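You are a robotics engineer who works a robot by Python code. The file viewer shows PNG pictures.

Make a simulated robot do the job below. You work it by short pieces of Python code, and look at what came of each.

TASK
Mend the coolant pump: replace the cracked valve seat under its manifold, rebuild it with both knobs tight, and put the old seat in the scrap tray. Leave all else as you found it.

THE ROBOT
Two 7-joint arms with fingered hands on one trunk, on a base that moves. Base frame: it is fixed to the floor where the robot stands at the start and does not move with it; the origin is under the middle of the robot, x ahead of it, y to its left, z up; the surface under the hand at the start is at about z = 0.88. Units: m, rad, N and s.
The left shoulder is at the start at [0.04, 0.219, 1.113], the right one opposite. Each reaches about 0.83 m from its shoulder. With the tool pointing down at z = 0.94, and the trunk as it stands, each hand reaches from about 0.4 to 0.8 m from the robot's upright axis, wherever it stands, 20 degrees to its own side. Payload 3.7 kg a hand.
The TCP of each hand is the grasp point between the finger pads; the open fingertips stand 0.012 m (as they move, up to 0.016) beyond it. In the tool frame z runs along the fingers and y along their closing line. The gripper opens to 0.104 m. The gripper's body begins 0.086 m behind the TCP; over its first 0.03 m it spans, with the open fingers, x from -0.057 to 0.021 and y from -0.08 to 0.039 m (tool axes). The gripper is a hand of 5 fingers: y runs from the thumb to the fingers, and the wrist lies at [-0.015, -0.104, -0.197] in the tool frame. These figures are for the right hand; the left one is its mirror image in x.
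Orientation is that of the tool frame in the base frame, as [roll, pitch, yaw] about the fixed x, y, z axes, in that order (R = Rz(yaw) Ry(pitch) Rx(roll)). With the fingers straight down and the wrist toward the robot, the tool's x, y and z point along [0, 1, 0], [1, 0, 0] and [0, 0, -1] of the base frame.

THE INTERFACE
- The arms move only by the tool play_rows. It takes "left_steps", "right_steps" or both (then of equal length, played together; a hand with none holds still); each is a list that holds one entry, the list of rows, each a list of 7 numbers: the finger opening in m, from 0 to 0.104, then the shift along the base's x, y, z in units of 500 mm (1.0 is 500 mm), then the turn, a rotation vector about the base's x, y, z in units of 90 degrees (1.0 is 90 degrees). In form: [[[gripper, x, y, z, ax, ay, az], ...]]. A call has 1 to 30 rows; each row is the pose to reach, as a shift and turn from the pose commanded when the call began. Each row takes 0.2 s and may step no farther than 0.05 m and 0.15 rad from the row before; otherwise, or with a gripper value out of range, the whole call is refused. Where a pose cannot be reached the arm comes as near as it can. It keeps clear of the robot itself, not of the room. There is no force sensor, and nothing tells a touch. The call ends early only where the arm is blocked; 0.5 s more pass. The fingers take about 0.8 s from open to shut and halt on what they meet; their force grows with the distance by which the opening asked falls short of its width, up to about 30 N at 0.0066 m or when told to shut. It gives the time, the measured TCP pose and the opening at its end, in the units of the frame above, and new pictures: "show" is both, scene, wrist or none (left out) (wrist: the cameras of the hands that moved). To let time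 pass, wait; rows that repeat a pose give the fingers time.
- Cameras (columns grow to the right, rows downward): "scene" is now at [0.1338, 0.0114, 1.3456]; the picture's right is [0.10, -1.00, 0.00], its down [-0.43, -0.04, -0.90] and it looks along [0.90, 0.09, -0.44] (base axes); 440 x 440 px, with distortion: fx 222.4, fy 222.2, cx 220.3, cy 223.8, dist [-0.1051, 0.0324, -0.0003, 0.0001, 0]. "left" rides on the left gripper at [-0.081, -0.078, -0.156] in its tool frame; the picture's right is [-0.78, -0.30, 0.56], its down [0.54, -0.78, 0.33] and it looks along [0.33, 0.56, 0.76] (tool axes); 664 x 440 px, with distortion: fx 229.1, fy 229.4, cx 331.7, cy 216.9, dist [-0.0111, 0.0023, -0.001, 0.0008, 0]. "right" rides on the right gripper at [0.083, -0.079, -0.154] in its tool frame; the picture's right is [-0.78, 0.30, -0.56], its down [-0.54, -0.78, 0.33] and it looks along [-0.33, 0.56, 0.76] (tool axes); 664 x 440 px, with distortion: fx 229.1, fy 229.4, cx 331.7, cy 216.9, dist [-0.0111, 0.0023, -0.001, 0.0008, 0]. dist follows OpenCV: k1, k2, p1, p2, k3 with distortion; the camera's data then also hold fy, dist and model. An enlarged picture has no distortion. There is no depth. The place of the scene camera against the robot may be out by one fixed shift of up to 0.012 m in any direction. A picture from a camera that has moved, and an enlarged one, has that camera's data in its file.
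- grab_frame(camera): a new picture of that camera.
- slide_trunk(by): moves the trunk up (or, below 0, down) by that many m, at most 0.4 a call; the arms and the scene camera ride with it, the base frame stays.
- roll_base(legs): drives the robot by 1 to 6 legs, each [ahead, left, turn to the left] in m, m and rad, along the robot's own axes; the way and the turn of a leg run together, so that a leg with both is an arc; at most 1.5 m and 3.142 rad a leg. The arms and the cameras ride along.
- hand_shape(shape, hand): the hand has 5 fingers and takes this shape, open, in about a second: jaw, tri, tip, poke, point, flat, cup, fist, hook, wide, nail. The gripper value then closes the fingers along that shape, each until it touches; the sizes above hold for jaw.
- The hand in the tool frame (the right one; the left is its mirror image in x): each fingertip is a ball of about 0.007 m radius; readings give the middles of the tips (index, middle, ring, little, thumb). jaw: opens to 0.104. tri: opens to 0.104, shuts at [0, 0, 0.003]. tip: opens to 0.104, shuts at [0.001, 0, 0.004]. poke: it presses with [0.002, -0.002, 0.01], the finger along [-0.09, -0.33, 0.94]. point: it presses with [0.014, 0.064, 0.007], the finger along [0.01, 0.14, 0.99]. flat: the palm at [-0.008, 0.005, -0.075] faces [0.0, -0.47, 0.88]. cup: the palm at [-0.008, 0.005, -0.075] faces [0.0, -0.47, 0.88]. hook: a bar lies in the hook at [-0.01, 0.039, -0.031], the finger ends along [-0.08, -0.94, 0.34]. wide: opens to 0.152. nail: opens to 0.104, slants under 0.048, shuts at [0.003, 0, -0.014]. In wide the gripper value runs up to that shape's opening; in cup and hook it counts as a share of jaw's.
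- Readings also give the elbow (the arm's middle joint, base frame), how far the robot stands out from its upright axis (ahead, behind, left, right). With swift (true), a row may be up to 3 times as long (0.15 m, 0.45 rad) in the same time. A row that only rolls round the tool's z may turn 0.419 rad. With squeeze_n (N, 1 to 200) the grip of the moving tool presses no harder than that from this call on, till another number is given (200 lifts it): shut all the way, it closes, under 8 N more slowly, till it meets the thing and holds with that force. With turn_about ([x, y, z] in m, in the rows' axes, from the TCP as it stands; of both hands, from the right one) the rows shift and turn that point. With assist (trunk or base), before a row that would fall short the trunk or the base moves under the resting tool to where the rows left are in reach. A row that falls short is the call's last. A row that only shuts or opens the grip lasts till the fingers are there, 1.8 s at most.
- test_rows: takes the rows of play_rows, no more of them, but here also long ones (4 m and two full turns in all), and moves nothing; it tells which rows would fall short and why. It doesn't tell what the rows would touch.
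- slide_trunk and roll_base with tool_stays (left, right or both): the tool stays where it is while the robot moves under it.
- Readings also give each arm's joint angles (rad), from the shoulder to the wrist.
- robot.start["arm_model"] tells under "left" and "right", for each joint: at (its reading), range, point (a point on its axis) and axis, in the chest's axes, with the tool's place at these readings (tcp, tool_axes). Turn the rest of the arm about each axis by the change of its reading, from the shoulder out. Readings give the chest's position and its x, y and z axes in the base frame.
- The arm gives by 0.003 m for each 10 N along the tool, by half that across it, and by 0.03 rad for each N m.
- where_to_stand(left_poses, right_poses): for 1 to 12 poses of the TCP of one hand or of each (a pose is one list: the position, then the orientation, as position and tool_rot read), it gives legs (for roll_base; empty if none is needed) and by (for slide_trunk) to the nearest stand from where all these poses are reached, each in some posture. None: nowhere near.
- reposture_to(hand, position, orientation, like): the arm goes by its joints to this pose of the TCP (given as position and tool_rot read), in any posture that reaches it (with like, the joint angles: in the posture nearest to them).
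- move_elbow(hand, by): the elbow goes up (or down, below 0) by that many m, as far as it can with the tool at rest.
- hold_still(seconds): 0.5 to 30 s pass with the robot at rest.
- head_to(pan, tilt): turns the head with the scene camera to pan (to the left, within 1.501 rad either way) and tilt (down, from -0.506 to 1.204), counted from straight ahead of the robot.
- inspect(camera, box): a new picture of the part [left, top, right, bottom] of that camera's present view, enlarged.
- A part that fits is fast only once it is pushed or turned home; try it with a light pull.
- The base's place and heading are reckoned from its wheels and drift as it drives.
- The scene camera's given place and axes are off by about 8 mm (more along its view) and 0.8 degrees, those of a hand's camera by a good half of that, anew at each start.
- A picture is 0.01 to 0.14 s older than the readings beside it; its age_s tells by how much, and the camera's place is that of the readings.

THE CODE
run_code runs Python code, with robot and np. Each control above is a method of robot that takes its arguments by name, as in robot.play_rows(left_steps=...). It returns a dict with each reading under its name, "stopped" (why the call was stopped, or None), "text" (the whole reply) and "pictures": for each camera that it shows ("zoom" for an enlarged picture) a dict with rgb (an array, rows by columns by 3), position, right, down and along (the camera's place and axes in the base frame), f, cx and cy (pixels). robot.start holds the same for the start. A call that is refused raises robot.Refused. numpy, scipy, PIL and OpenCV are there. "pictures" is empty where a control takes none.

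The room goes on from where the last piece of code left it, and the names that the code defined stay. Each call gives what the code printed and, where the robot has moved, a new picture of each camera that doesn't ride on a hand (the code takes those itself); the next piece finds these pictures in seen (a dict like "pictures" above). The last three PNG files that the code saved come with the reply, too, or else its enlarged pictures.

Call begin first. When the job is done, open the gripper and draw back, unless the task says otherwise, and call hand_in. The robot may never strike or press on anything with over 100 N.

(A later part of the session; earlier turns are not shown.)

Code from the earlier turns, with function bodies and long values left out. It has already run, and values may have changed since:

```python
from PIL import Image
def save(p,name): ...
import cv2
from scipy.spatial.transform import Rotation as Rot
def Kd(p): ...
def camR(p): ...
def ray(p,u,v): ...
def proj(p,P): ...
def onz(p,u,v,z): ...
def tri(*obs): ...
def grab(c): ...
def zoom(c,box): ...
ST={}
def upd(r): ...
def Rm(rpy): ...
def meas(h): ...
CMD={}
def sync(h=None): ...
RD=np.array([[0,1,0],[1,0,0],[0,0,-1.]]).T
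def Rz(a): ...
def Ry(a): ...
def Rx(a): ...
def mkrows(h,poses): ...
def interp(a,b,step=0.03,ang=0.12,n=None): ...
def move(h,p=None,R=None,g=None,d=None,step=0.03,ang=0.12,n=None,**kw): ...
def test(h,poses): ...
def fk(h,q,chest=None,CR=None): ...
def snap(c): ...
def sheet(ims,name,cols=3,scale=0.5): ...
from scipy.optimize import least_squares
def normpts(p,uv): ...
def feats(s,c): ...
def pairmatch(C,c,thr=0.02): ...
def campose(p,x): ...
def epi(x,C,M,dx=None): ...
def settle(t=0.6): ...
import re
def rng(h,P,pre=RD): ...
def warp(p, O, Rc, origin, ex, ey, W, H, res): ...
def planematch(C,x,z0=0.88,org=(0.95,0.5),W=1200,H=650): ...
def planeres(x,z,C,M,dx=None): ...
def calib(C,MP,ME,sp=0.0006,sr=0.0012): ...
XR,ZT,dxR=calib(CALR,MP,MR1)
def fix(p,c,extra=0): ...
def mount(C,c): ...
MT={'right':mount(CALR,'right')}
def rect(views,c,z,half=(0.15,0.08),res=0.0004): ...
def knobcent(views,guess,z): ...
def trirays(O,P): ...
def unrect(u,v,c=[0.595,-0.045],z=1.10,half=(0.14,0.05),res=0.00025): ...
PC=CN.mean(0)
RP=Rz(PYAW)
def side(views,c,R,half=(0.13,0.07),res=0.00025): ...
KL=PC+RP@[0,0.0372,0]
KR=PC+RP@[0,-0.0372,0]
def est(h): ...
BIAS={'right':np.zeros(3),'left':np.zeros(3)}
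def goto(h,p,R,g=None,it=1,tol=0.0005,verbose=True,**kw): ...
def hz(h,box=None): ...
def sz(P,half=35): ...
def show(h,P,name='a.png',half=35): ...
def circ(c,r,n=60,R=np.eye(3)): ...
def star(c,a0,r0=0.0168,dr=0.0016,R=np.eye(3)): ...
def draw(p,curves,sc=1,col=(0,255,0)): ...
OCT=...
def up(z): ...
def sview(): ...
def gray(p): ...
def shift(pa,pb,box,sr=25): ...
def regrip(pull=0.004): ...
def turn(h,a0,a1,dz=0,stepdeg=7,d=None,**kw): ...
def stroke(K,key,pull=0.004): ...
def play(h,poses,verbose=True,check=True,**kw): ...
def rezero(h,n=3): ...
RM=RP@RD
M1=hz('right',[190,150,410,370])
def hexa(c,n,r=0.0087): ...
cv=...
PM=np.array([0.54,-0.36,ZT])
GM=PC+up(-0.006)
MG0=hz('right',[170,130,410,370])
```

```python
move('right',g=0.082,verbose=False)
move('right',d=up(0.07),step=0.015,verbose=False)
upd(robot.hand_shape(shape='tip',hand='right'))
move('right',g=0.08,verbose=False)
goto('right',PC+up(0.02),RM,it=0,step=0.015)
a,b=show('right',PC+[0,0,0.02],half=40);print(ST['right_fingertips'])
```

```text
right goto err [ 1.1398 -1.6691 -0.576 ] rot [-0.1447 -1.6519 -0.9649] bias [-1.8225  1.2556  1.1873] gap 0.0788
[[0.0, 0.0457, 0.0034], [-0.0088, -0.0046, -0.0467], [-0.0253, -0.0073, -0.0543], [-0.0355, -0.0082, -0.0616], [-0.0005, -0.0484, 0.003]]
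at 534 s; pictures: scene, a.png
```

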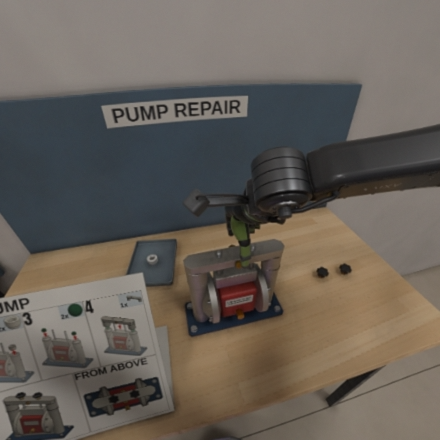

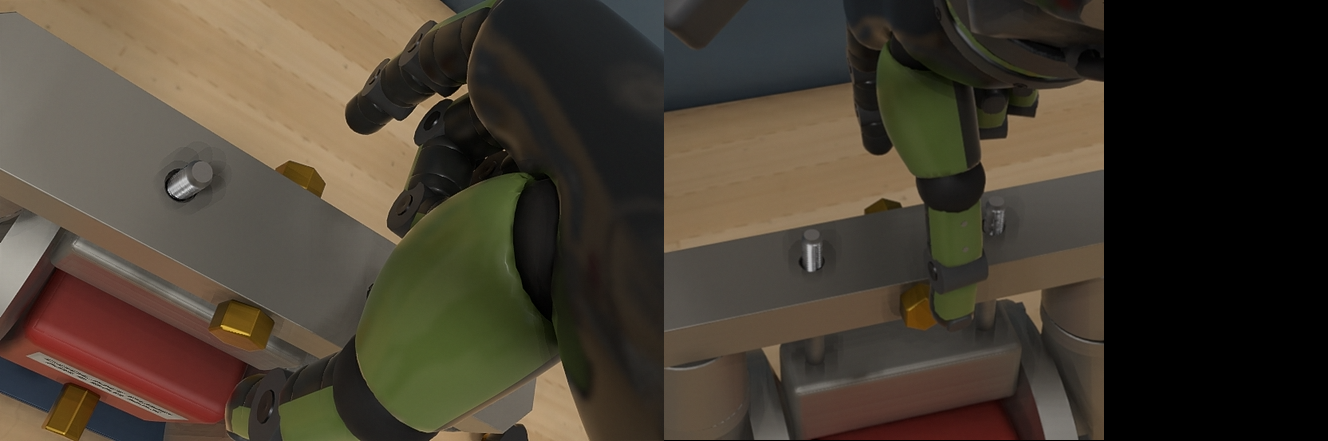

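```python
BIAS['right']=np.array([-0.001,0.0003,0.0006])
goto('right',GM,RM,it=1,step=0.007)
move('right',g=0.066,verbose=False);settle(0.5)
print((est('right')[0]-GM)*1e3)
move('right',g=0.0,squeeze_n=30);settle(0.5)
print(ST['right_fingertips'],(est('right')[0]-GM)*1e3)
a,b=show('right',PC+[0,0,0.0],half=40)
MG1=hz('right',[170,130,410,370])
```

```text
right goto err [-1.8846  0.2029  0.3764] rot [ 0.1317 -1.3792 -0.6706] bias [-0.4008 -0.6733  0.9484] gap 0.0788
[-1.8494  0.0985  0.3668]
right at [ 0.5947 -0.0475  1.096 ] err [-0.001  -0.0036  0.0011] rerr [ 0.0003 -0.0026 -0.0176] gap 0.0493 t 540.2
[[0.0047, 0.0341, 0.0036], [-0.0096, -0.0037, -0.057], [-0.0247, -0.0054, -0.0635], [-0.037, -0.0057, -0.0692], [0.0018, -0.0323, 0.0026]] [-0.8356 -0.3982  0.3358]
at 541 s; pictures: scene, a.png
```

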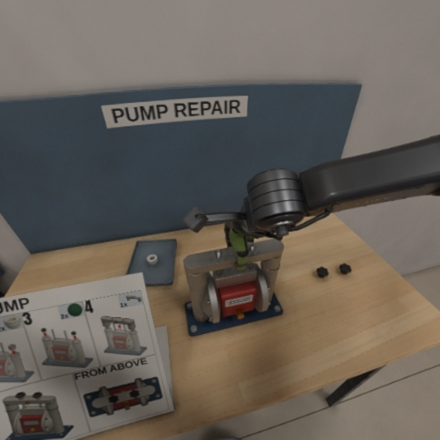

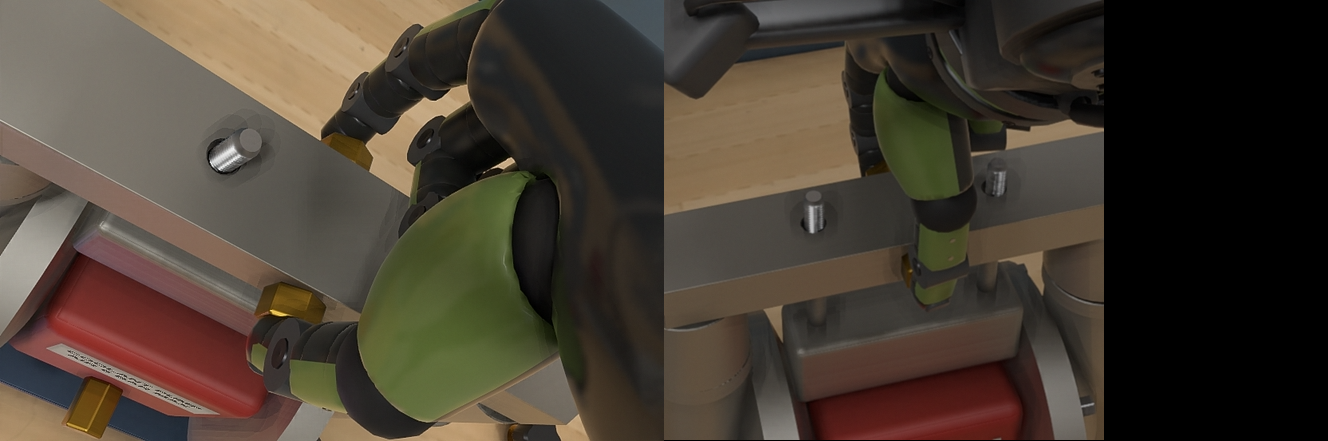

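```python
for i in range(3):
    settle(1.5);print(ST['right_fingertips'][0],ST['right_fingertips'][4],(meas('right')[0]-GM)*1e3,ST['right_tool_rot'],ST['right_finger_gap'])
a=hz('right');sheet([MG0['rgb'],hz('right',[170,130,410,370])['rgb'],MG1['rgb'],a['rgb']],'a.png',cols=2,scale=1)
```

```text
[0.0047, 0.0341, 0.0036] [0.0032, -0.0321, 0.0033] [-1.0037 -2.8068 -0.0921] [3.141, 0.001, 1.706] 0.0462
[0.0047, 0.0341, 0.0036] [0.0032, -0.0321, 0.0033] [-0.9037 -3.2068 -0.0921] [3.14, 0.003, 1.709] 0.0469
[0.0057, 0.0338, 0.0041] [0.005, -0.0318, 0.0033] [-1.0037 -3.9068 -0.4921] [3.14, 0.003, 1.709] 0.0466
at 545 s; pictures: scene, a.png
```

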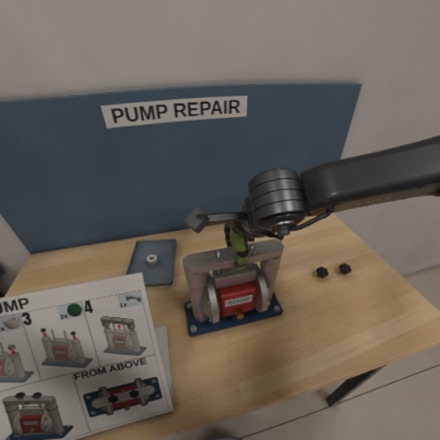

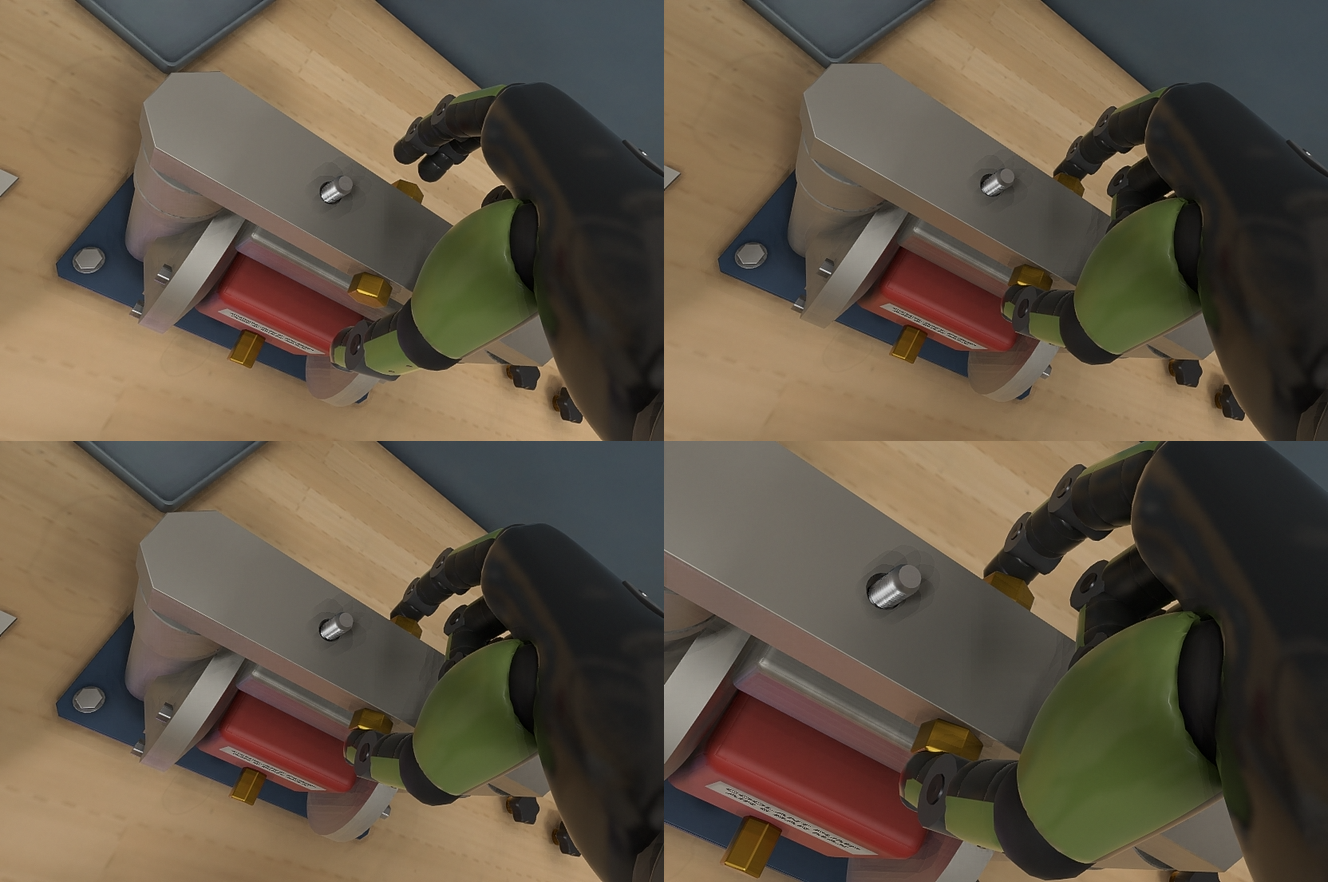

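```python
move('right',g=0.068,verbose=False);settle(0.8)
print('open',ST['right_fingertips'][0],ST['right_fingertips'][4],(est('right')[0]-GM)*1e3)
move('right',g=0.0,squeeze_n=14,verbose=False)
for i in range(5):
    settle(1.5);print(ST['right_fingertips'][0],ST['right_fingertips'][4],(est('right')[0]-GM)*1e3,ST['right_tool_rot'],ST['right_finger_gap'])
a,b=show('right',PC+[0,0,0.0],half=40)
```

```text
open [0.0007, 0.0419, 0.0044] [-0.0001, -0.0422, 0.0036] [-0.0567 -0.3352  0.9546]
[0.0, 0.0328, 0.0036] [-0.0001, -0.034, 0.0033] [ 0.2278 -0.2118  0.9496] [3.141, 0.001, 1.709] 0.0516
[0.0, 0.0328, 0.0036] [-0.0001, -0.034, 0.0033] [ 0.2184 -0.2618  0.9495] [3.141, 0.001, 1.709] 0.0516
[0.0, 0.0328, 0.0036] [-0.0001, -0.034, 0.0033] [ 0.2278 -0.2618  0.9496] [3.141, 0.001, 1.709] 0.0516
[0.0, 0.0328, 0.0036] [-0.0001, -0.034, 0.0033] [ 0.2278 -0.2618  0.9496] [3.141, 0.001, 1.709] 0.0516
[0.0, 0.0328, 0.0036] [-0.0001, -0.034, 0.0033] [ 0.2278 -0.2618  0.9496] [3.141, 0.001, 1.709] 0.0516
at 556 s; pictures: scene, a.png
```

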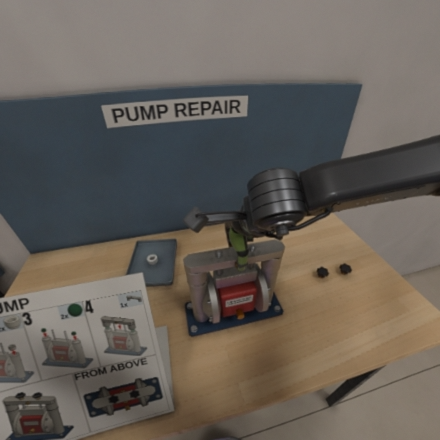

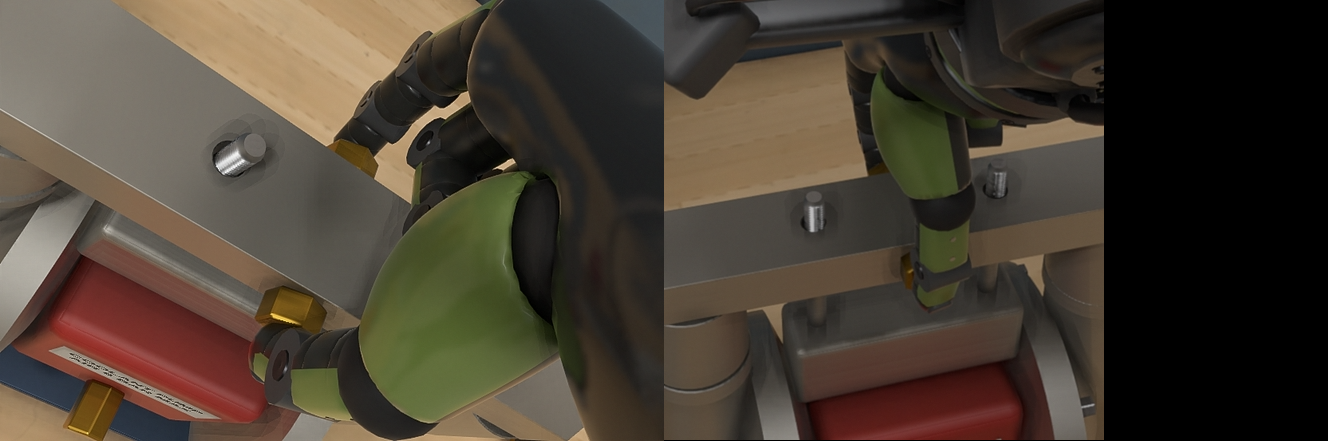

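```python
MBOX=[170,130,410,370]
MG1=hz('right',MBOX)
def sw(): 
    u,v=proj(grab('scene'),PC+up(-0.01));return zoom('scene',[u-62,v-62,u+62,v+62])
sw0=sw()
move('right',d=up(0.006),step=0.0015);settle(0.8)
print(ST['right_fingertips'][0],ST['right_fingertips'][4],(est('right')[0]-GM)*1e3)
m=hz('right',MBOX);sheet([MG1['rgb'],sw0['rgb'],m['rgb'],sw()['rgb']],'a.png',cols=2,scale=1)
print(shift(MG1,m,(150,60,240,140)),shift(MG1,m,(345,260,395,300)))
```

```text
right at [ 0.5944 -0.0438  1.0993] err [-0.0013  0.0001 -0.0016] rerr [ 0.0033 -0.0022 -0.0026] gap 0.051 t 557.2
[0.0, 0.0328, 0.0036] [-0.0008, -0.0346, 0.003] [-0.8779  1.0062  3.8125]
(array([-1.6,  3.7]), 0.99) (array([0.2, 1.6]), 0.98)
at 558 s; pictures: scene, a.png
```

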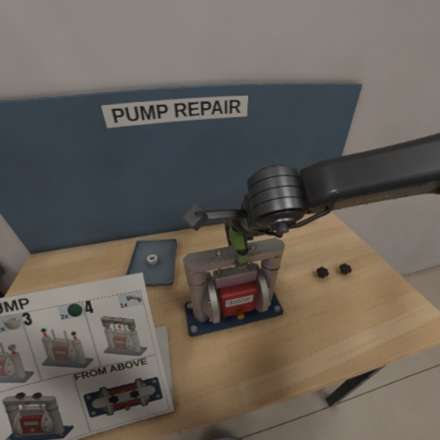

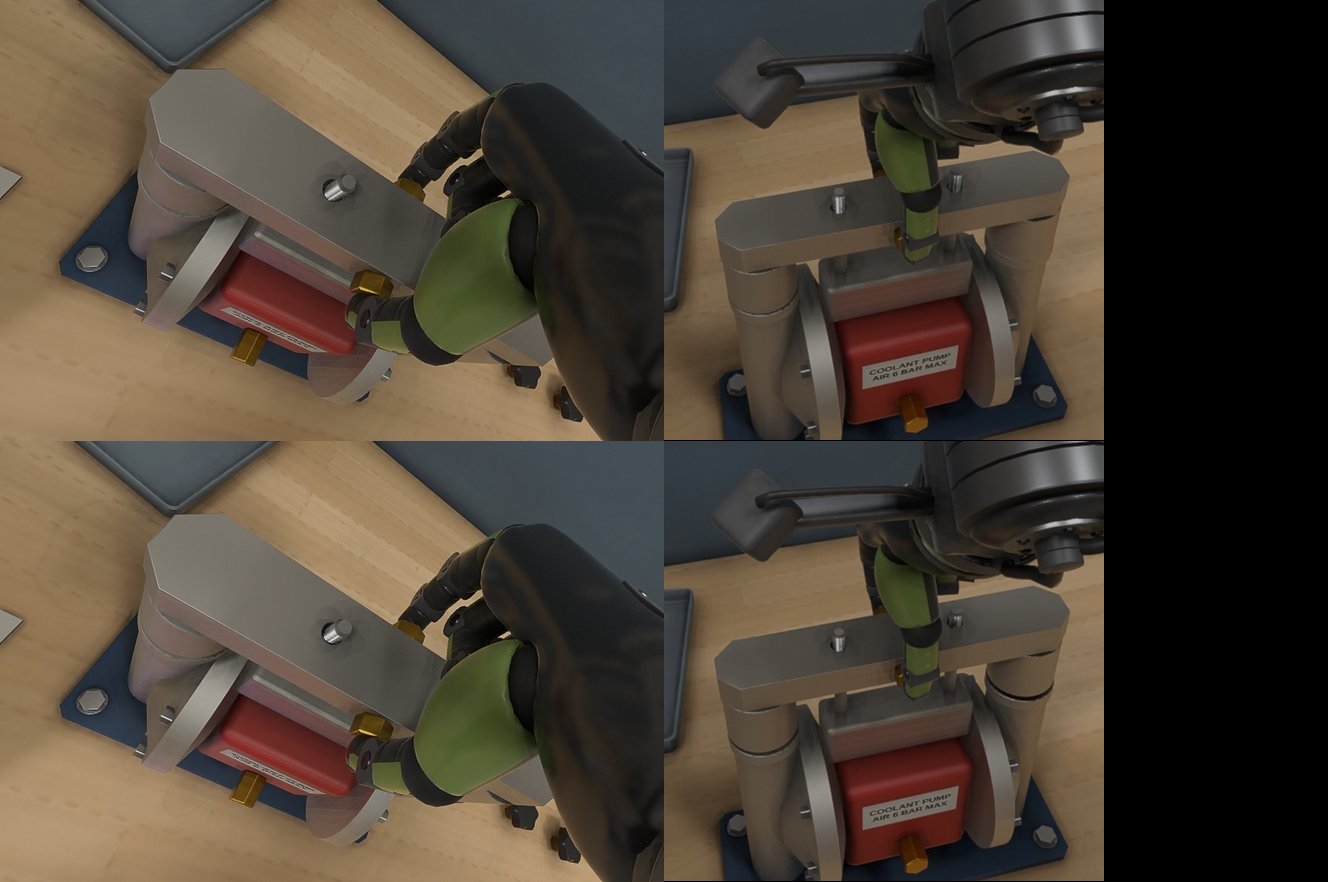

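```python
from scipy.ndimage import map_coordinates
def seg(a,b,n=20,t0=0.08,t1=0.92):
    a=np.array(a,float);b=np.array(b,float);t=np.linspace(t0,t1,n)[:,None];d=(b-a)/np.linalg.norm(b-a)
    return np.c_[a+(b-a)*t,np.tile(d,(n,1))]
def arc(c,r,a0,a1,n=30):
    t=np.radians(np.linspace(a0,a1,n));return np.c_[np.array(c)+np.c_[r*np.cos(t),r*np.sin(t),0*t],-np.sin(t),np.cos(t),0*t]
def findedges(p,X,T,sr):
    im=cv2.GaussianBlur(np.asarray(p['rgb']).astype(np.float32),(0,0),0.8)
    uv=np.atleast_2d(proj(p,X));t=np.atleast_2d(proj(p,X+T*1e-4))-uv;t/=np.linalg.norm(t,axis=1)[:,None];n=np.c_[-t[:,1],t[:,0]]
    s=np.arange(-sr-1,sr+1.01,0.25);pr=0
    for o in(-1.5,0,1.5):
        q=uv[:,None]+n[:,None]*s[None,:,None]+t[:,None]*o
        pr=pr+np.stack([map_coordinates(im[...,c],[q[...,1],q[...,0]],order=1,mode='nearest') for c in range(3)],-1)/3
    g=np.linalg.norm(pr[:,8:]-pr[:,:-8],axis=2);ss=s[4:-4]
    k=(g*np.exp(-0.5*(ss/(sr*0.9))**2)).argmax(1);gm=g[np.arange(len(k)),k]
    ok=(gm>6)&(k>0)&(k<len(ss)-1)&(uv[:,0]>3)&(uv[:,1]>3)&(uv[:,0]<im.shape[1]-4)&(uv[:,1]<im.shape[0]-4)
    return uv+n*ss[k][:,None],n,ok
def efit(obs,P,R,srs=(8,5,3,2),free=[1]*6,prior=(0.01,0.1),dbg=None):
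    P=np.array(P,float);free=np.array(free,bool)
    for sr in srs:
        E=[(p,M,*findedges(p,M[:,:3]@R.T+P,M[:,3:]@R.T,sr)) for p,M in obs]
        def f(v):
            x=np.zeros(6);x[free]=v;R2=Rot.from_rotvec(x[3:]).as_matrix()@R
            return np.r_[np.concatenate([np.sum((np.atleast_2d(proj(p,M[:,:3]@R2.T+P+x[:3]))-e)*n,1)[ok] for p,M,e,n,ok in E]),x[:3]/prior[0],x[3:]/prior[1]]
        s=least_squares(f,np.zeros(free.sum()),loss='cauchy',f_scale=max(0.5,sr/5),x_scale=0.001)
        x=np.zeros(6);x[free]=s.x;P=P+x[:3];R=Rot.from_rotvec(x[3:]).as_matrix()@R
    r=s.fun[:-6]
    if dbg:
        ims=[]
        for p,M,e,n,ok in E:
            im=cv2.resize(np.array(p['rgb']).astype(np.uint8),None,fx=2,fy=2,interpolation=cv2.INTER_CUBIC)
            for q in np.atleast_2d(proj(p,M[:,:3]@R.T+P)): cv2.circle(im,tuple(np.round((q+0.5)*2-0.5).astype(int).tolist()),1,(0,255,0),-1)
            ims.append(im)
        sheet(ims,dbg,cols=1 if len(ims)<3 else 2,scale=1 if len(ims)<3 else 0.6)
    return P,R,(round(float(np.median(abs(r))),2),int((abs(r)<1).sum()),sum(len(M) for p,M in obs))
def intool(p,h='right'):
    q=dict(p);t,Rc=MT[h];q['position']=t;q['right'],q['down'],q['along']=Rc.T;return q
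d20=up(-0.02)
MH=np.vstack([seg(OCT[0],OCT[1],8),seg(OCT[1],OCT[2],8),seg(OCT[2],OCT[3],8),seg(OCT[3],[-.0199,-0.0,0],30),seg(OCT[0],[.0199,-0.008,0],30),
  seg(OCT[3]+d20,[-.0199,0.012,-0.02],20),seg(OCT[3],OCT[3]+d20,6),seg([-.0199,-0.065,0],OCT[4],8),seg([-.0199,-0.075,-0.02],OCT[4]+d20,6)])
Pm0=RM.T@(PC-GM);Rm0=RM.T@RP
def manfit(m,dbg=None):
    return efit([(intool(m),MH)],Pm0,Rm0,dbg=dbg)
for mm in (MG1,m):
    P,R,q=manfit(mm,'a.png');print((RM@P)*1e3,np.degrees(Rot.from_matrix(RM@R@RP.T).as_rotvec()@RP),q)
```

```text
[0.01   0.781  7.0775] [-1.0532 -0.068  -0.7968] (0.19, 110, 124)
[-0.3382  0.4474  6.6263] [-1.3452 -0.4163 -0.196 ] (0.16, 112, 124)
at 558 s; pictures: a.png
```

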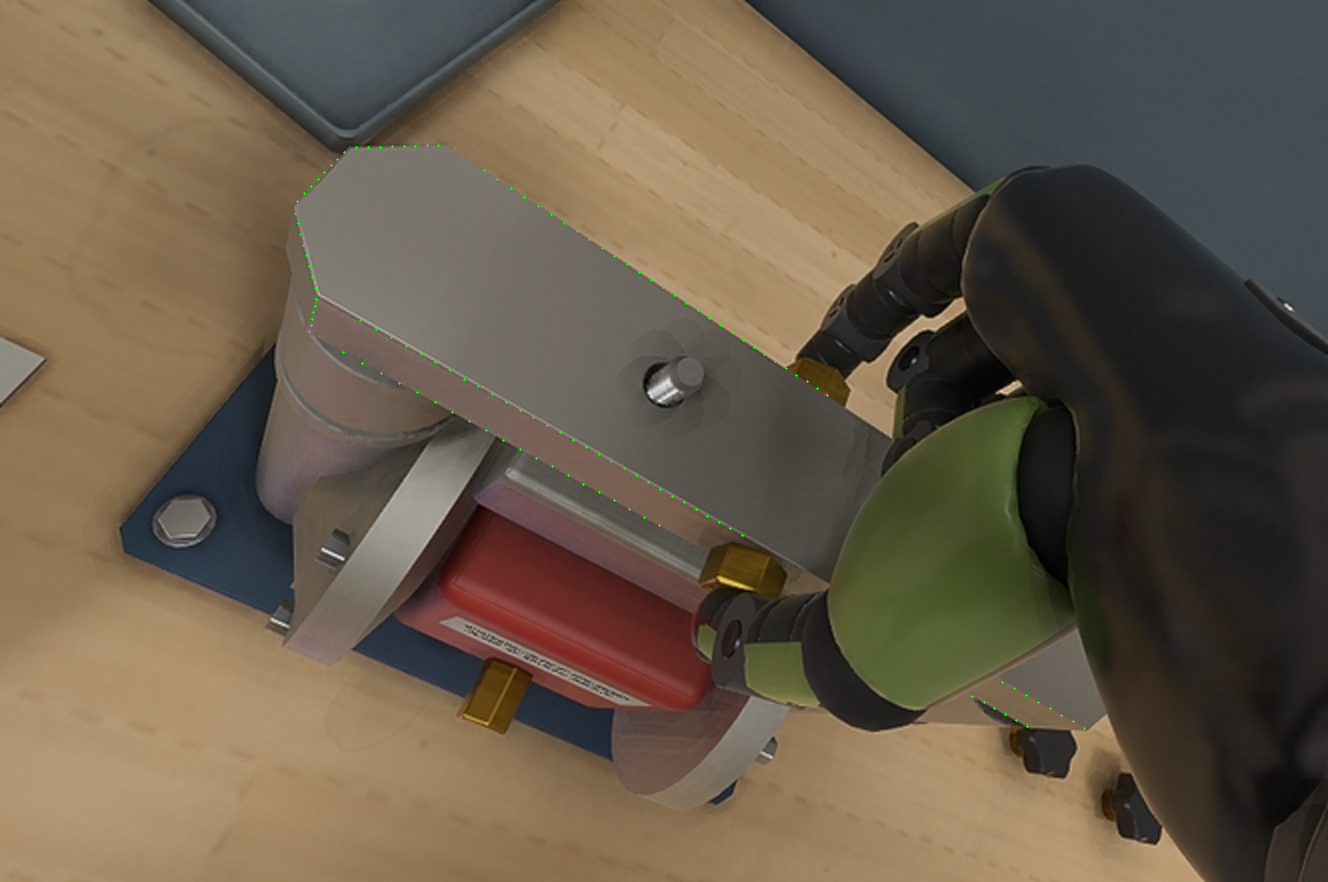

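```python
def manrep(name='a.png'):
    m=hz('right',MBOX);P,R,q=manfit(m);print('  in hand',(RM@P)*1e3,np.degrees(Rot.from_matrix(RM@R@RP.T).as_rotvec()@RP),q,'TCP',(est('right')[0]-GM)*1e3,ST['right_fingertips'][0],ST['right_fingertips'][4])
    s=sw();sheet([m['rgb'],s['rgb']],name,cols=2,scale=1);return m,s
move('right',d=up(0.008),step=0.002,verbose=False);settle(0.6);m,s=manrep('a.png')
move('right',d=up(0.008),step=0.002,verbose=False);settle(0.6);m,s=manrep('b.png')
```

```text
in hand [-0.3535  0.4095  6.4666] [-1.6711 -0.6713 -0.1057] (0.2, 115, 124) TCP [-0.5199  0.4283 15.3212] [0.0, 0.0328, 0.0036] [-0.0008, -0.0346, 0.003]
  in hand [-0.0366  1.2718  6.5775] [-1.7542  0.2241 -1.0193] (0.2, 110, 124) TCP [-0.1533  0.4603 22.687 ] [0.0007, 0.0338, 0.0045] [0.0004, -0.0342, 0.0027]
at 562 s; pictures: scene, a.png, b.png
```

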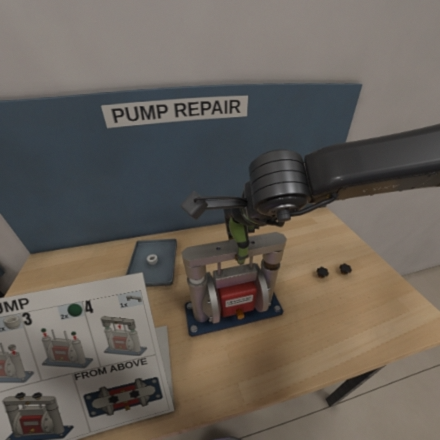

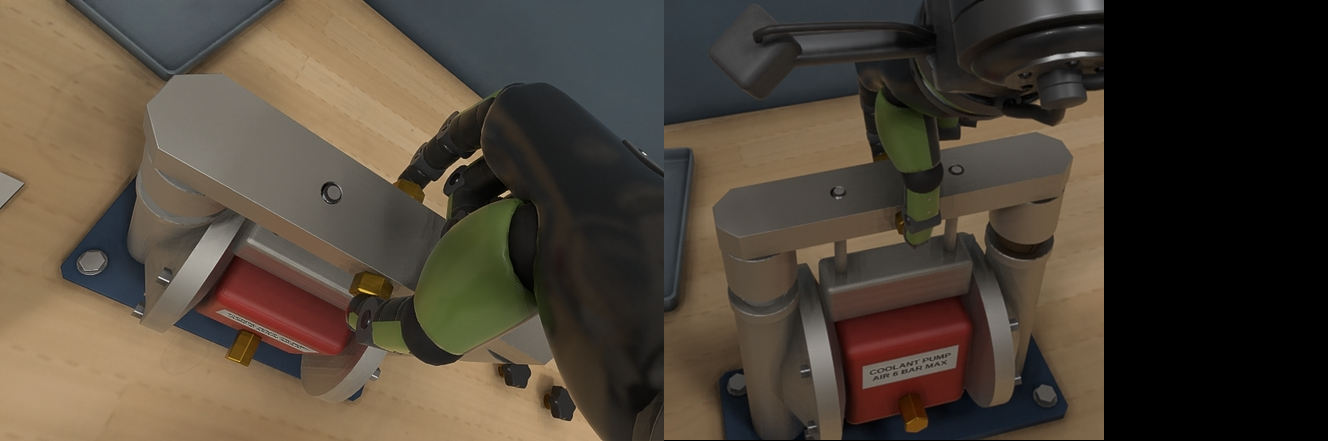

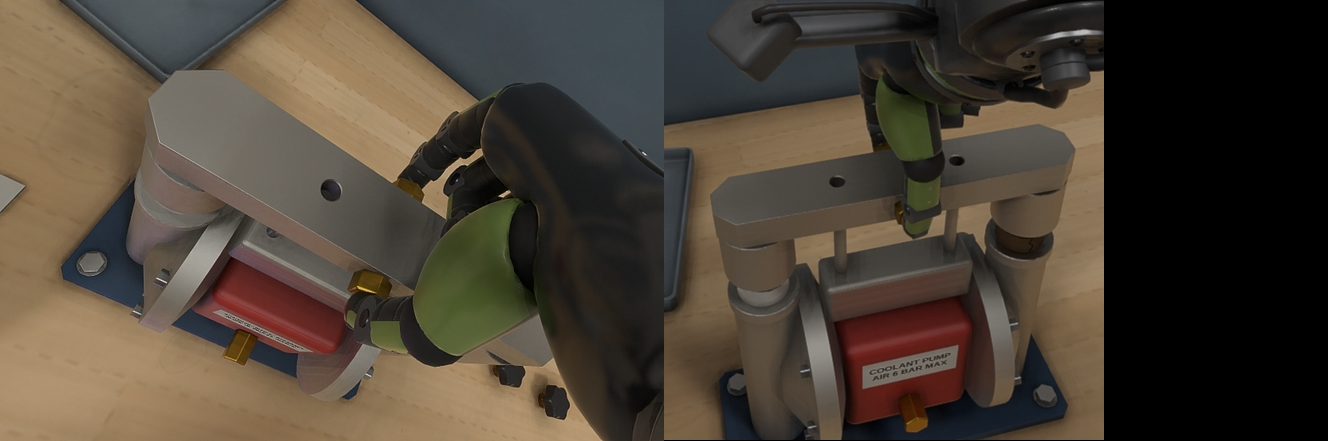

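```python
MREF=[]
for i in range(3):
    move('right',d=up(0.008),step=0.002,verbose=False);settle(0.6);m,s=manrep('a.png');MREF.append((m,s,est('right')))
move('right',d=up(0.03),step=0.005,verbose=False);settle(0.6);m,s=manrep('b.png')
```

```text
in hand [-0.0391  1.3292  6.2305] [-2.4225  0.1645 -0.7975] (0.21, 110, 124) TCP [-0.4364  0.3136 29.9895] [0.0, 0.0326, 0.0033] [0.0004, -0.0342, 0.0027]
  in hand [0.0676 0.9869 6.2483] [-2.1187  0.0086 -0.3289] (0.17, 115, 124) TCP [-0.4651  1.7552 37.0512] [0.0017, 0.0341, 0.0034] [0.0004, -0.0342, 0.0027]
  in hand [-0.0332  1.0471  6.4134] [-1.8699  0.1545 -0.4593] (0.15, 112, 124) TCP [-1.0796  0.7472 45.996 ] [0.0017, 0.0341, 0.0034] [0.0004, -0.0342, 0.0027]
  in hand [-0.056   1.0752  6.3988] [-1.9572  0.1731 -0.4867] (0.07, 114, 124) TCP [-1.3192  1.3819 75.7203] [0.0017, 0.0341, 0.0034] [0.0004, -0.0342, 0.0027]
at 569 s; pictures: scene, a.png, b.png
```

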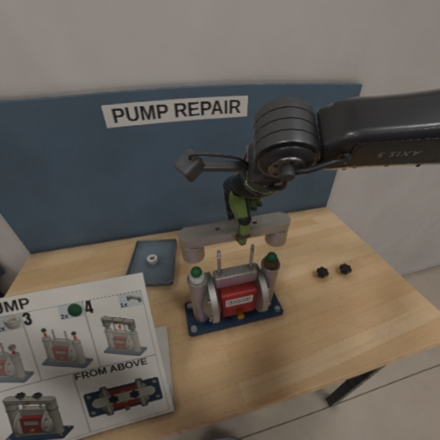

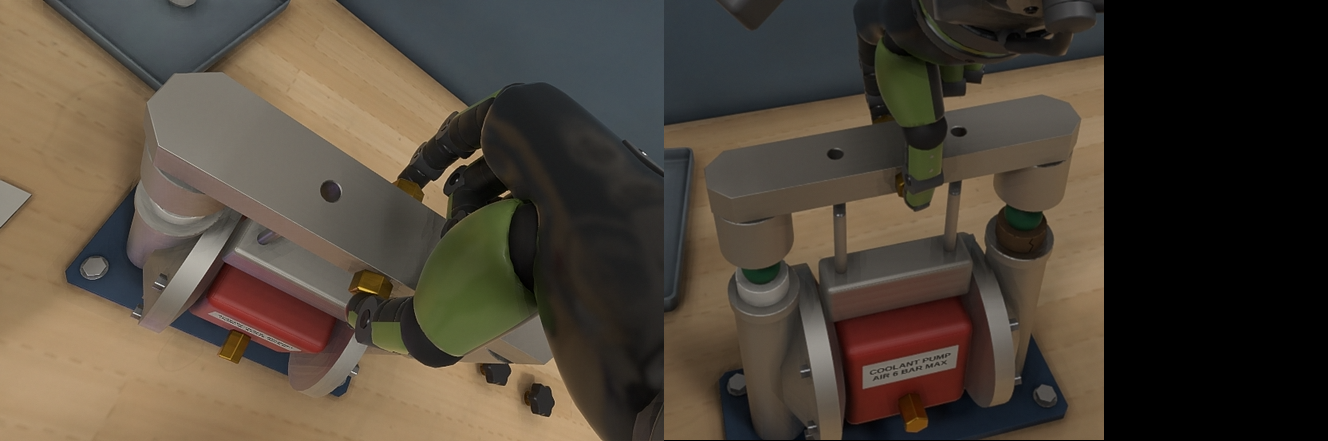

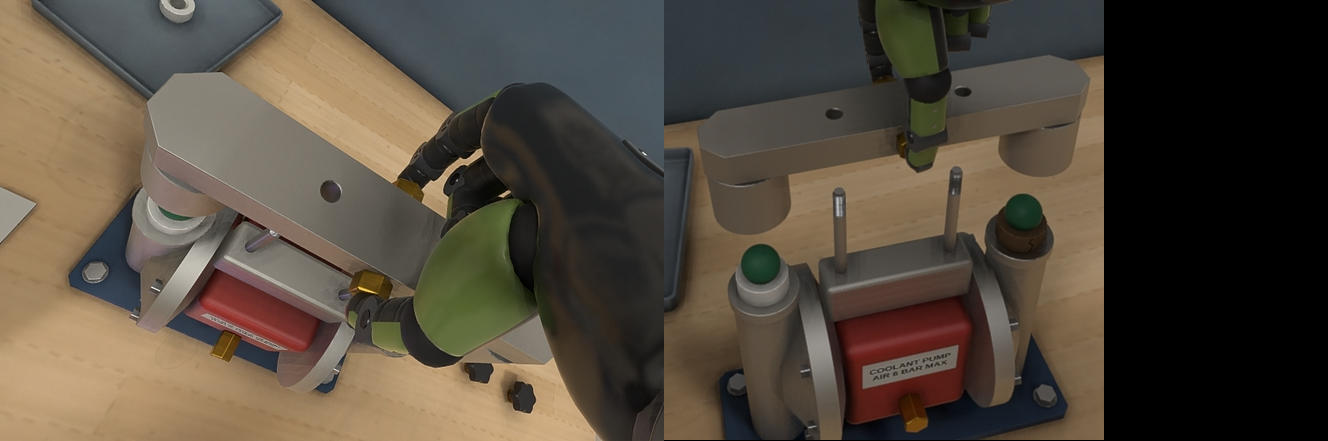

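```python
def smooth(h,p,R=None,vmax=0.012,**kw):
    c=CMD[h];p=np.array(p,float);R=c[1] if R is None else R
    rv=Rot.from_matrix(R@c[1].T).as_rotvec()
    n=int(max(3,np.ceil(max(np.linalg.norm(p-c[0])/vmax,np.linalg.norm(rv)/0.1)*1.5)))
    s=lambda t:3*t*t-2*t**3
    return play(h,[(c[0]+(p-c[0])*s(i/n),Rot.from_rotvec(rv*s(i/n)).as_matrix()@c[1],c[2]) for i in range(1,n+1)],**kw)
smooth('right',CMD['right'][0]+up(0.025),verbose=False)
smooth('right',[PM[0],PM[1],1.195],vmax=0.018)
smooth('right',PM+up(0.075),vmax=0.018);settle(0.6)
def sw2(P,half=55):
    u,v=proj(grab('scene'),P);return zoom('scene',[u-half,v-half,u+half,v+half])
m=hz('right',MBOX);P,R,q=manfit(m);print('  in hand',(RM@P)*1e3,np.degrees(Rot.from_matrix(RM@R@RP.T).as_rotvec()@RP),q,est('right')[0]-PM)
sheet([m['rgb'],sw2(PM+up(0.05))['rgb']],'a.png',cols=2,scale=1)
```

```text
right at [ 0.5387 -0.3593  1.1945] err [-0.0013  0.0007 -0.0005] rerr [ 0.0033 -0.0022 -0.0006] gap 0.0511 t 576.5
right at [ 0.5399 -0.3604  0.955 ] err [-0.0001 -0.0004  0.0003] rerr [ 0.0033 -0.0022 -0.0026] gap 0.0507 t 581.0
  in hand [0.1124 1.2914 5.0613] [-1.9959  0.235  -0.5479] (0.06, 112, 124) [-0.0003  0.0003  0.0751]
at 582 s; pictures: scene, a.png
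```

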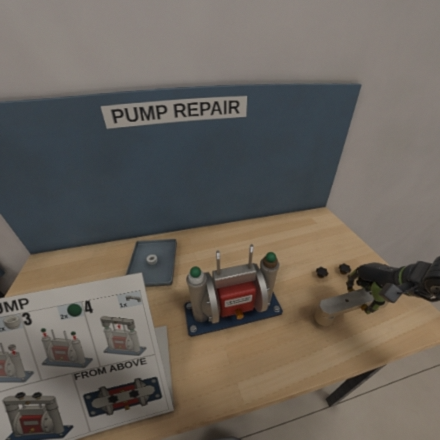

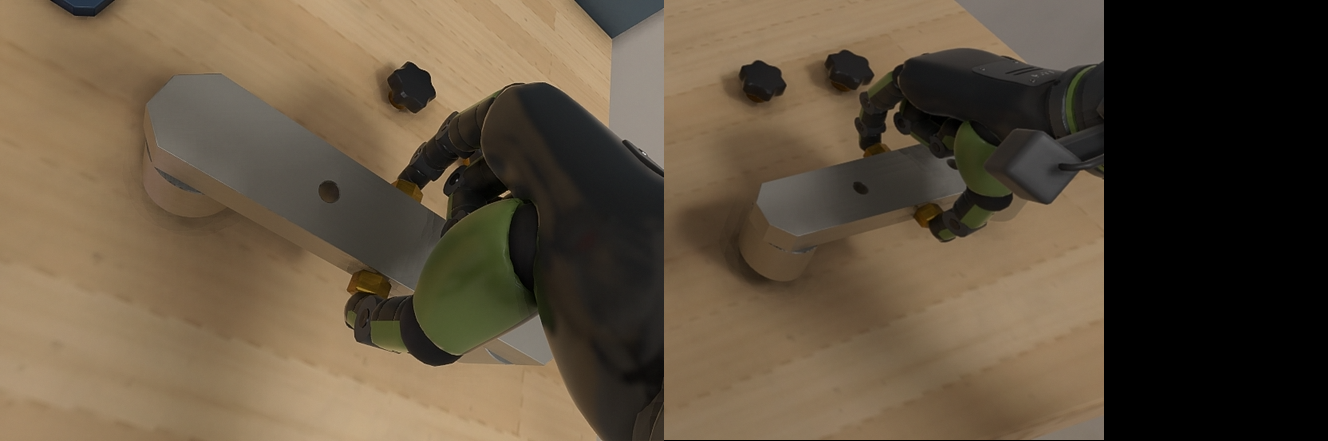

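```python
for z in (0.060,0.055,0.052,0.049,0.046,0.044):
    move('right',p=PM+up(z)-BIAS['right'],step=0.003,verbose=False);settle(0.5)
    m=hz('right',MBOX);P,R,q=manfit(m);e=est('right')[0]-PM
    print(z,e*1e3,'  in hand',(RM@P)*1e3,np.degrees(Rot.from_matrix(RM@R@RP.T).as_rotvec()@RP))
    if e[2]-z>0.0022: break
sheet([m['rgb'],sw2(PM+up(0.05))['rgb']],'a.png',cols=2,scale=1)
```

```text
0.06 [-0.1914  0.9767 59.9662]   in hand [0.1071 1.3999 4.983 ] [-1.962   0.3398 -0.5327]
0.055 [-2.1999  2.3386 54.9358]   in hand [0.1595 0.7481 5.4968] [-2.2883  0.4704  0.323 ]
0.052 [-1.5323  2.9368 52.9559]   in hand [0.281  0.8564 5.3312] [-0.5352  0.4989  0.2283]
0.049 [-1.5302  2.9418 52.145 ]   in hand [-0.361   0.9063  5.9994] [-0.531  0.479  0.135]
at 587 s; pictures: scene, a.png
```

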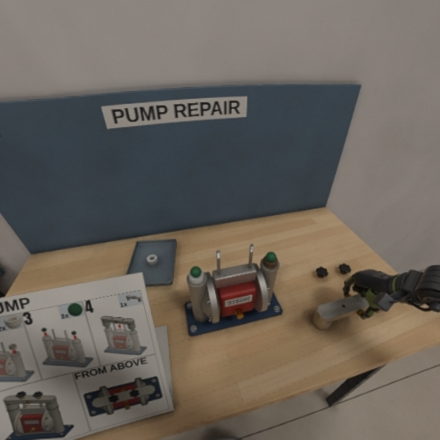

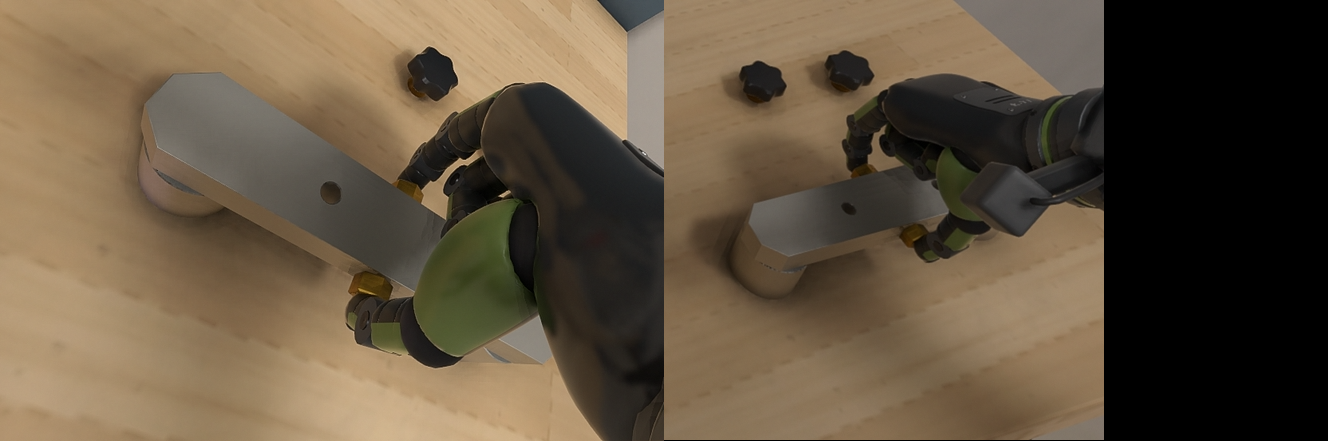

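```python
move('right',d=up(0.0015),verbose=False)
p,R,_=CMD['right']
play('right',[(p,R,g) for g in (0.052,0.056,0.06,0.066,0.075,0.08)]);settle(0.5)
MPARK=hz('right',MBOX);MPARK_pose=est('right')
move('right',d=up(0.06),step=0.015,verbose=False)
move('right',p=[0.56,-0.33,1.16],step=0.03,verbose=False)
CR=PC+RP@[0,-0.091,0];CL=PC+RP@[0,0.091,0]
SEATV=[]
def look(h,P,half=45):
    f=fix(grab(h),h);u,v=proj(f,P);u=np.clip(u,half*1.5,664-half*1.5);v=np.clip(v,half,440-half)
    return fix(zoom(h,[u-half*1.5,v-half,u+half*1.5,v+half]),h)
for p,R in [([0.60,-0.20,1.15],Rz(10)),([0.60,-0.135,1.15],Rz(-60)),([0.62,-0.16,1.15],Rz(35)@Ry(-15)),([0.65,-0.22,1.13],Rz(-10)@Rx(20))]:
    move('right',p=p,R=R@RD,step=0.03,verbose=False);settle(0.6)
    SEATV.append(look('right',CR+up(-0.04),38))
sheet([s['rgb'] for s in SEATV],'a.png',cols=2,scale=1)
```

```text
right at [ 0.5387 -0.3571  0.9286] err [-0.0017  0.0022 -0.0007] rerr [ 0.0013 -0.0024 -0.0036] gap 0.0805 t 589.3
at 606 s; pictures: scene, a.png
```

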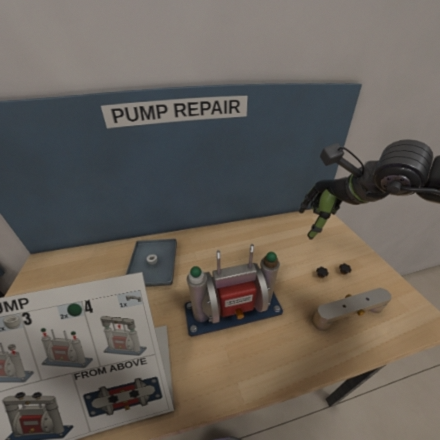

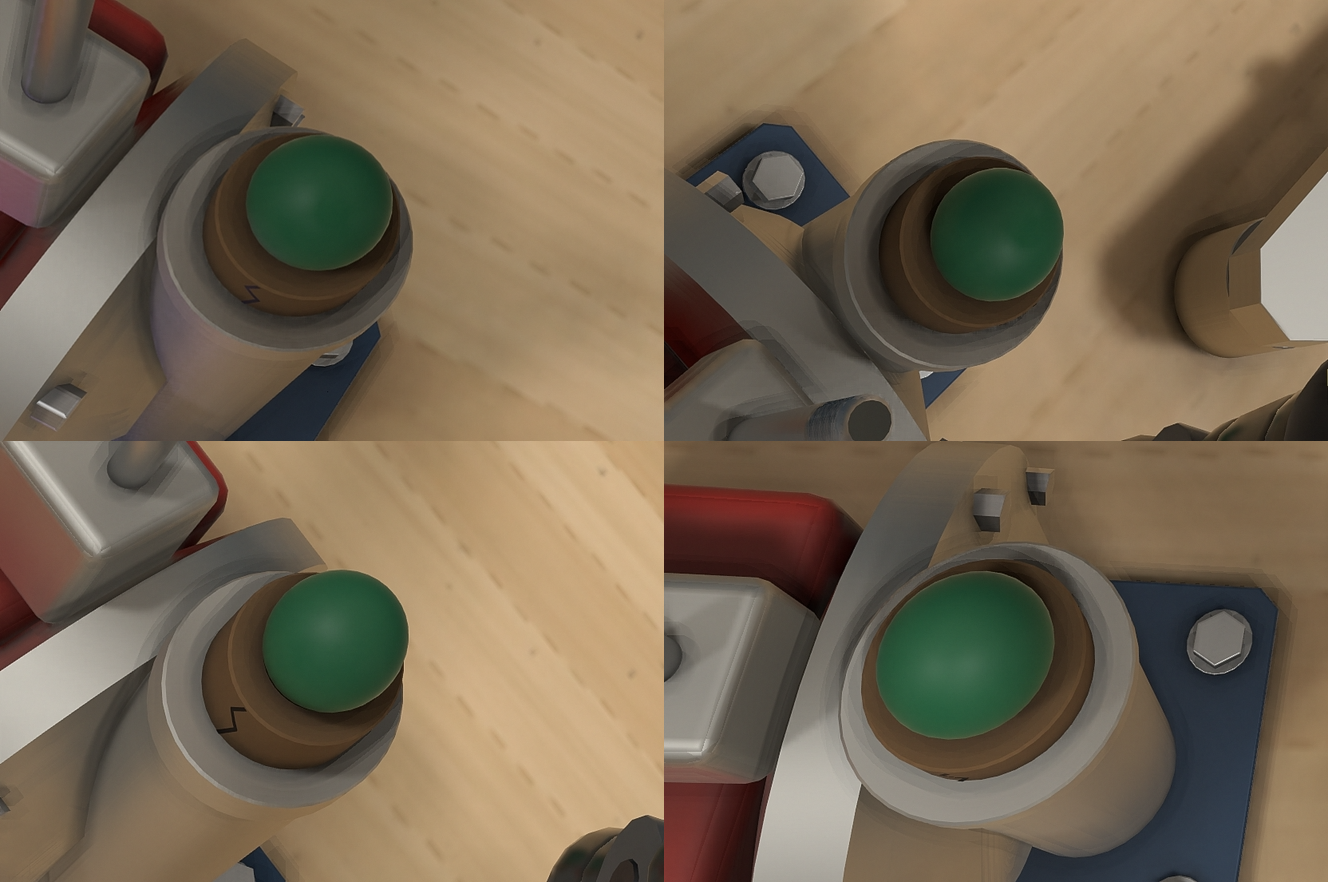

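```python
def ballcone(p):
    im=cv2.GaussianBlur(np.asarray(p['rgb']).astype(np.float32),(0,0),0.8)
    m=((im[...,1]>im[...,0]*1.25+2)&(im[...,1]>im[...,2]*1.1)).astype(np.uint8)
    m=cv2.morphologyEx(m,cv2.MORPH_OPEN,np.ones((3,3)))
    cs,_=cv2.findContours(m,cv2.RETR_EXTERNAL,cv2.CHAIN_APPROX_NONE);c=max(cs,key=cv2.contourArea)[:,0].astype(float)
    x=normpts(p,c);w=np.c_[x,np.ones(len(x))]@camR(p).T;w/=np.linalg.norm(w,axis=1)[:,None]
    k=np.ones(len(w),bool)
    for i in range(6):
        n=np.linalg.lstsq(w[k],np.ones(k.sum()),rcond=None)[0];r=np.arccos(np.clip(w@n/np.linalg.norm(n),-1,1))-np.arccos(1/np.linalg.norm(n));k=abs(r)<max(np.percentile(abs(r),70),0.5/p['f'])
    return np.array(p['position']),n/np.linalg.norm(n),np.arccos(1/np.linalg.norm(n))+0.5/p['f']
def ballfit(ps):
    cs=[ballcone(p) for p in ps];X,e=trirays([c[0] for c in cs],[c[0]+c[1] for c in cs])
    return X,e*1e3,[np.linalg.norm(X-c[0])*np.sin(c[2]) for c in cs]
BR,e,rr=ballfit(SEATV);print(BR,(BR-PC)@RP,e,rr)
def ov(views,curves,name,cols=2): sheet([draw(v,curves) for v in views],name,cols=cols,scale=1)
c0=np.array([BR[0],BR[1],0])
ov(SEATV,[circ(c0+up(1.0439),0.0225),circ(c0+up(1.0439),0.016),circ(c0+up(1.056),0.016)],'a.png')
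```

```text
[ 0.6067 -0.1313  1.0675] [-0.0008 -0.0875 -0.0344] [0.5122 0.821  1.1488 0.5339] [np.float64(0.011959889833172203), np.float64(0.011927718454607744), np.float64(0.012024802619611238), np.float64(0.011985421157098802)]
at 606 s; pictures: a.png
```

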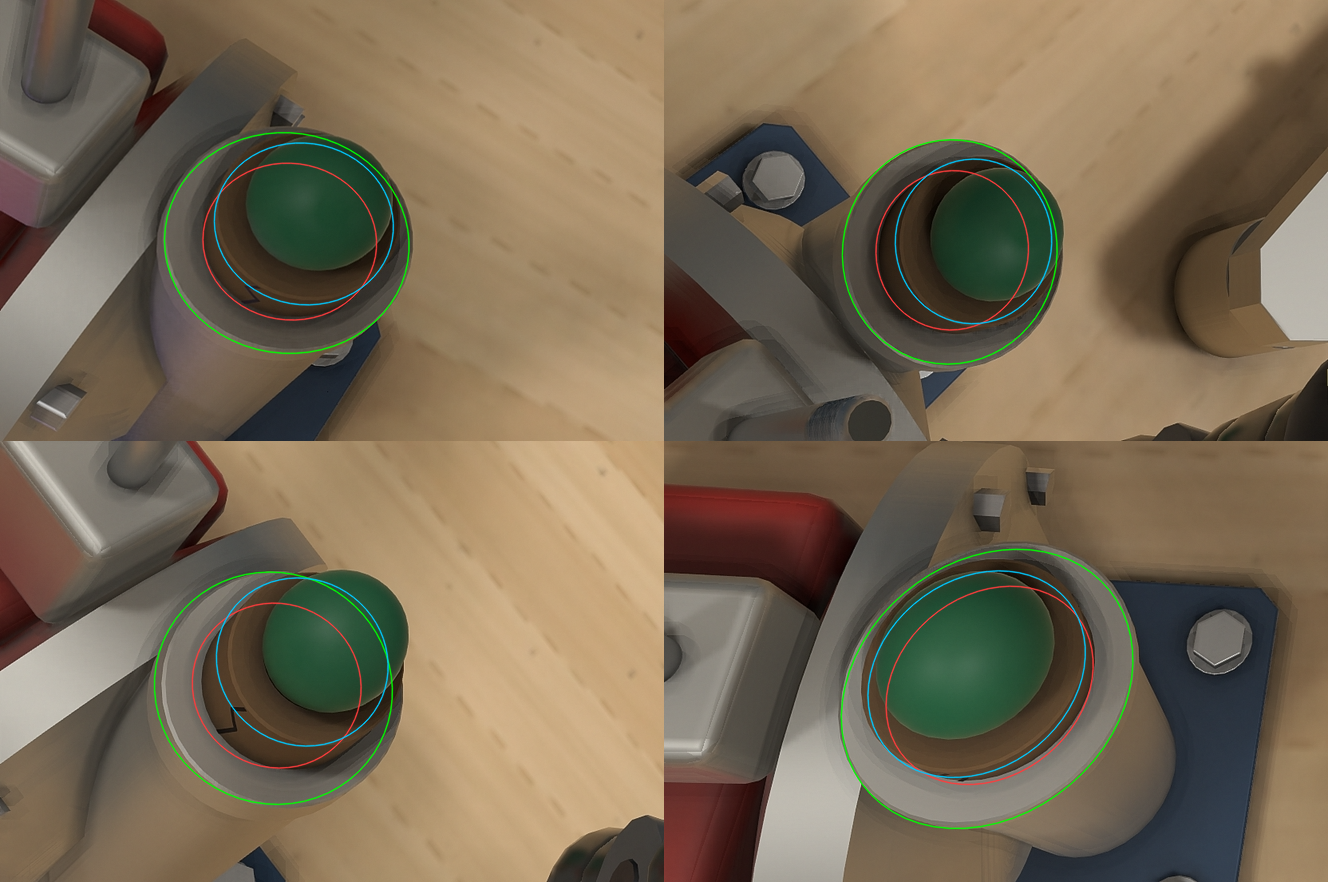

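```python
move('right',p=[0.58,-0.25,1.17],R=RD,step=0.03,verbose=False)
def short(t):
    if 'every row' in t: return 'ok'
    m=re.search(r'\(row (\d+): ([^;]*)',t);return m.group(1)+':'+m.group(2)[:28]
for T in ([0.46,0.0],[0.46,-0.06],[0.47,-0.12],[0.48,-0.19]):
    print(T,'R',[(a,short(test('right',[(np.array([T[0],T[1],1.15]),Rz(a)@RD,0.05),(np.array([T[0],T[1],0.90]),Rz(a)@RD,0.05)]))) for a in (-30,0,20,40,60)])
    print(T,'L',[(a,short(test('left',[(np.array([T[0],T[1],1.25]),Rz(a)@RD,0.05),(np.array([T[0],T[1],0.90]),Rz(a)@RD,0.05)]))) for a in (0,-20,-40,-60,-80)])
```

```text
[0.46, 0.0] R [(-30, 'ok'), (0, 'ok'), (20, 'ok'), (40, 'ok'), (60, 'ok')]
[0.46, 0.0] L [(0, 'ok'), (-20, 'ok'), (-40, 'ok'), (-60, 'ok'), (-80, 'ok')]
[0.46, -0.06] R [(-30, 'ok'), (0, '2:joint 4 at its end (1 is at '), (20, '2:joint 4 at its end (1 is at '), (40, '2:joint 4 at its end (1 is at '), (60, 'ok')]
[0.46, -0.06] L [(0, 'ok'), (-20, 'ok'), (-40, 'ok'), (-60, 'ok'), (-80, 'ok')]
[0.47, -0.12] R [(-30, 'ok'), (0, '2:joint 4 at its end (1 is at '), (20, '2:joint 4 at its end (1 is at '), (40, '2:joint 4 at its end (1 is at '), (60, 'ok')]
[0.47, -0.12] L [(0, 'ok'), (-20, 'ok'), (-40, 'ok'), (-60, 'ok'), (-80, 'ok')]
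[0.48, -0.19] R [(-30, '2:joint 4 at its end (1 is at '), (0, '2:joint 4 at its end (1 is at '), (20, '2:joint 4 at its end (1 is at '), (40, 'ok'), (60, '1:joint 6, 7 at its end (1 is ')]
[0.48, -0.19] L [(0, '1:the arm would meet the robot'), (-20, 'ok'), (-40, 'ok'), (-60, 'ok'), (-80, '1:the arm would meet the other')]
at 608 s; pictures: scene
```

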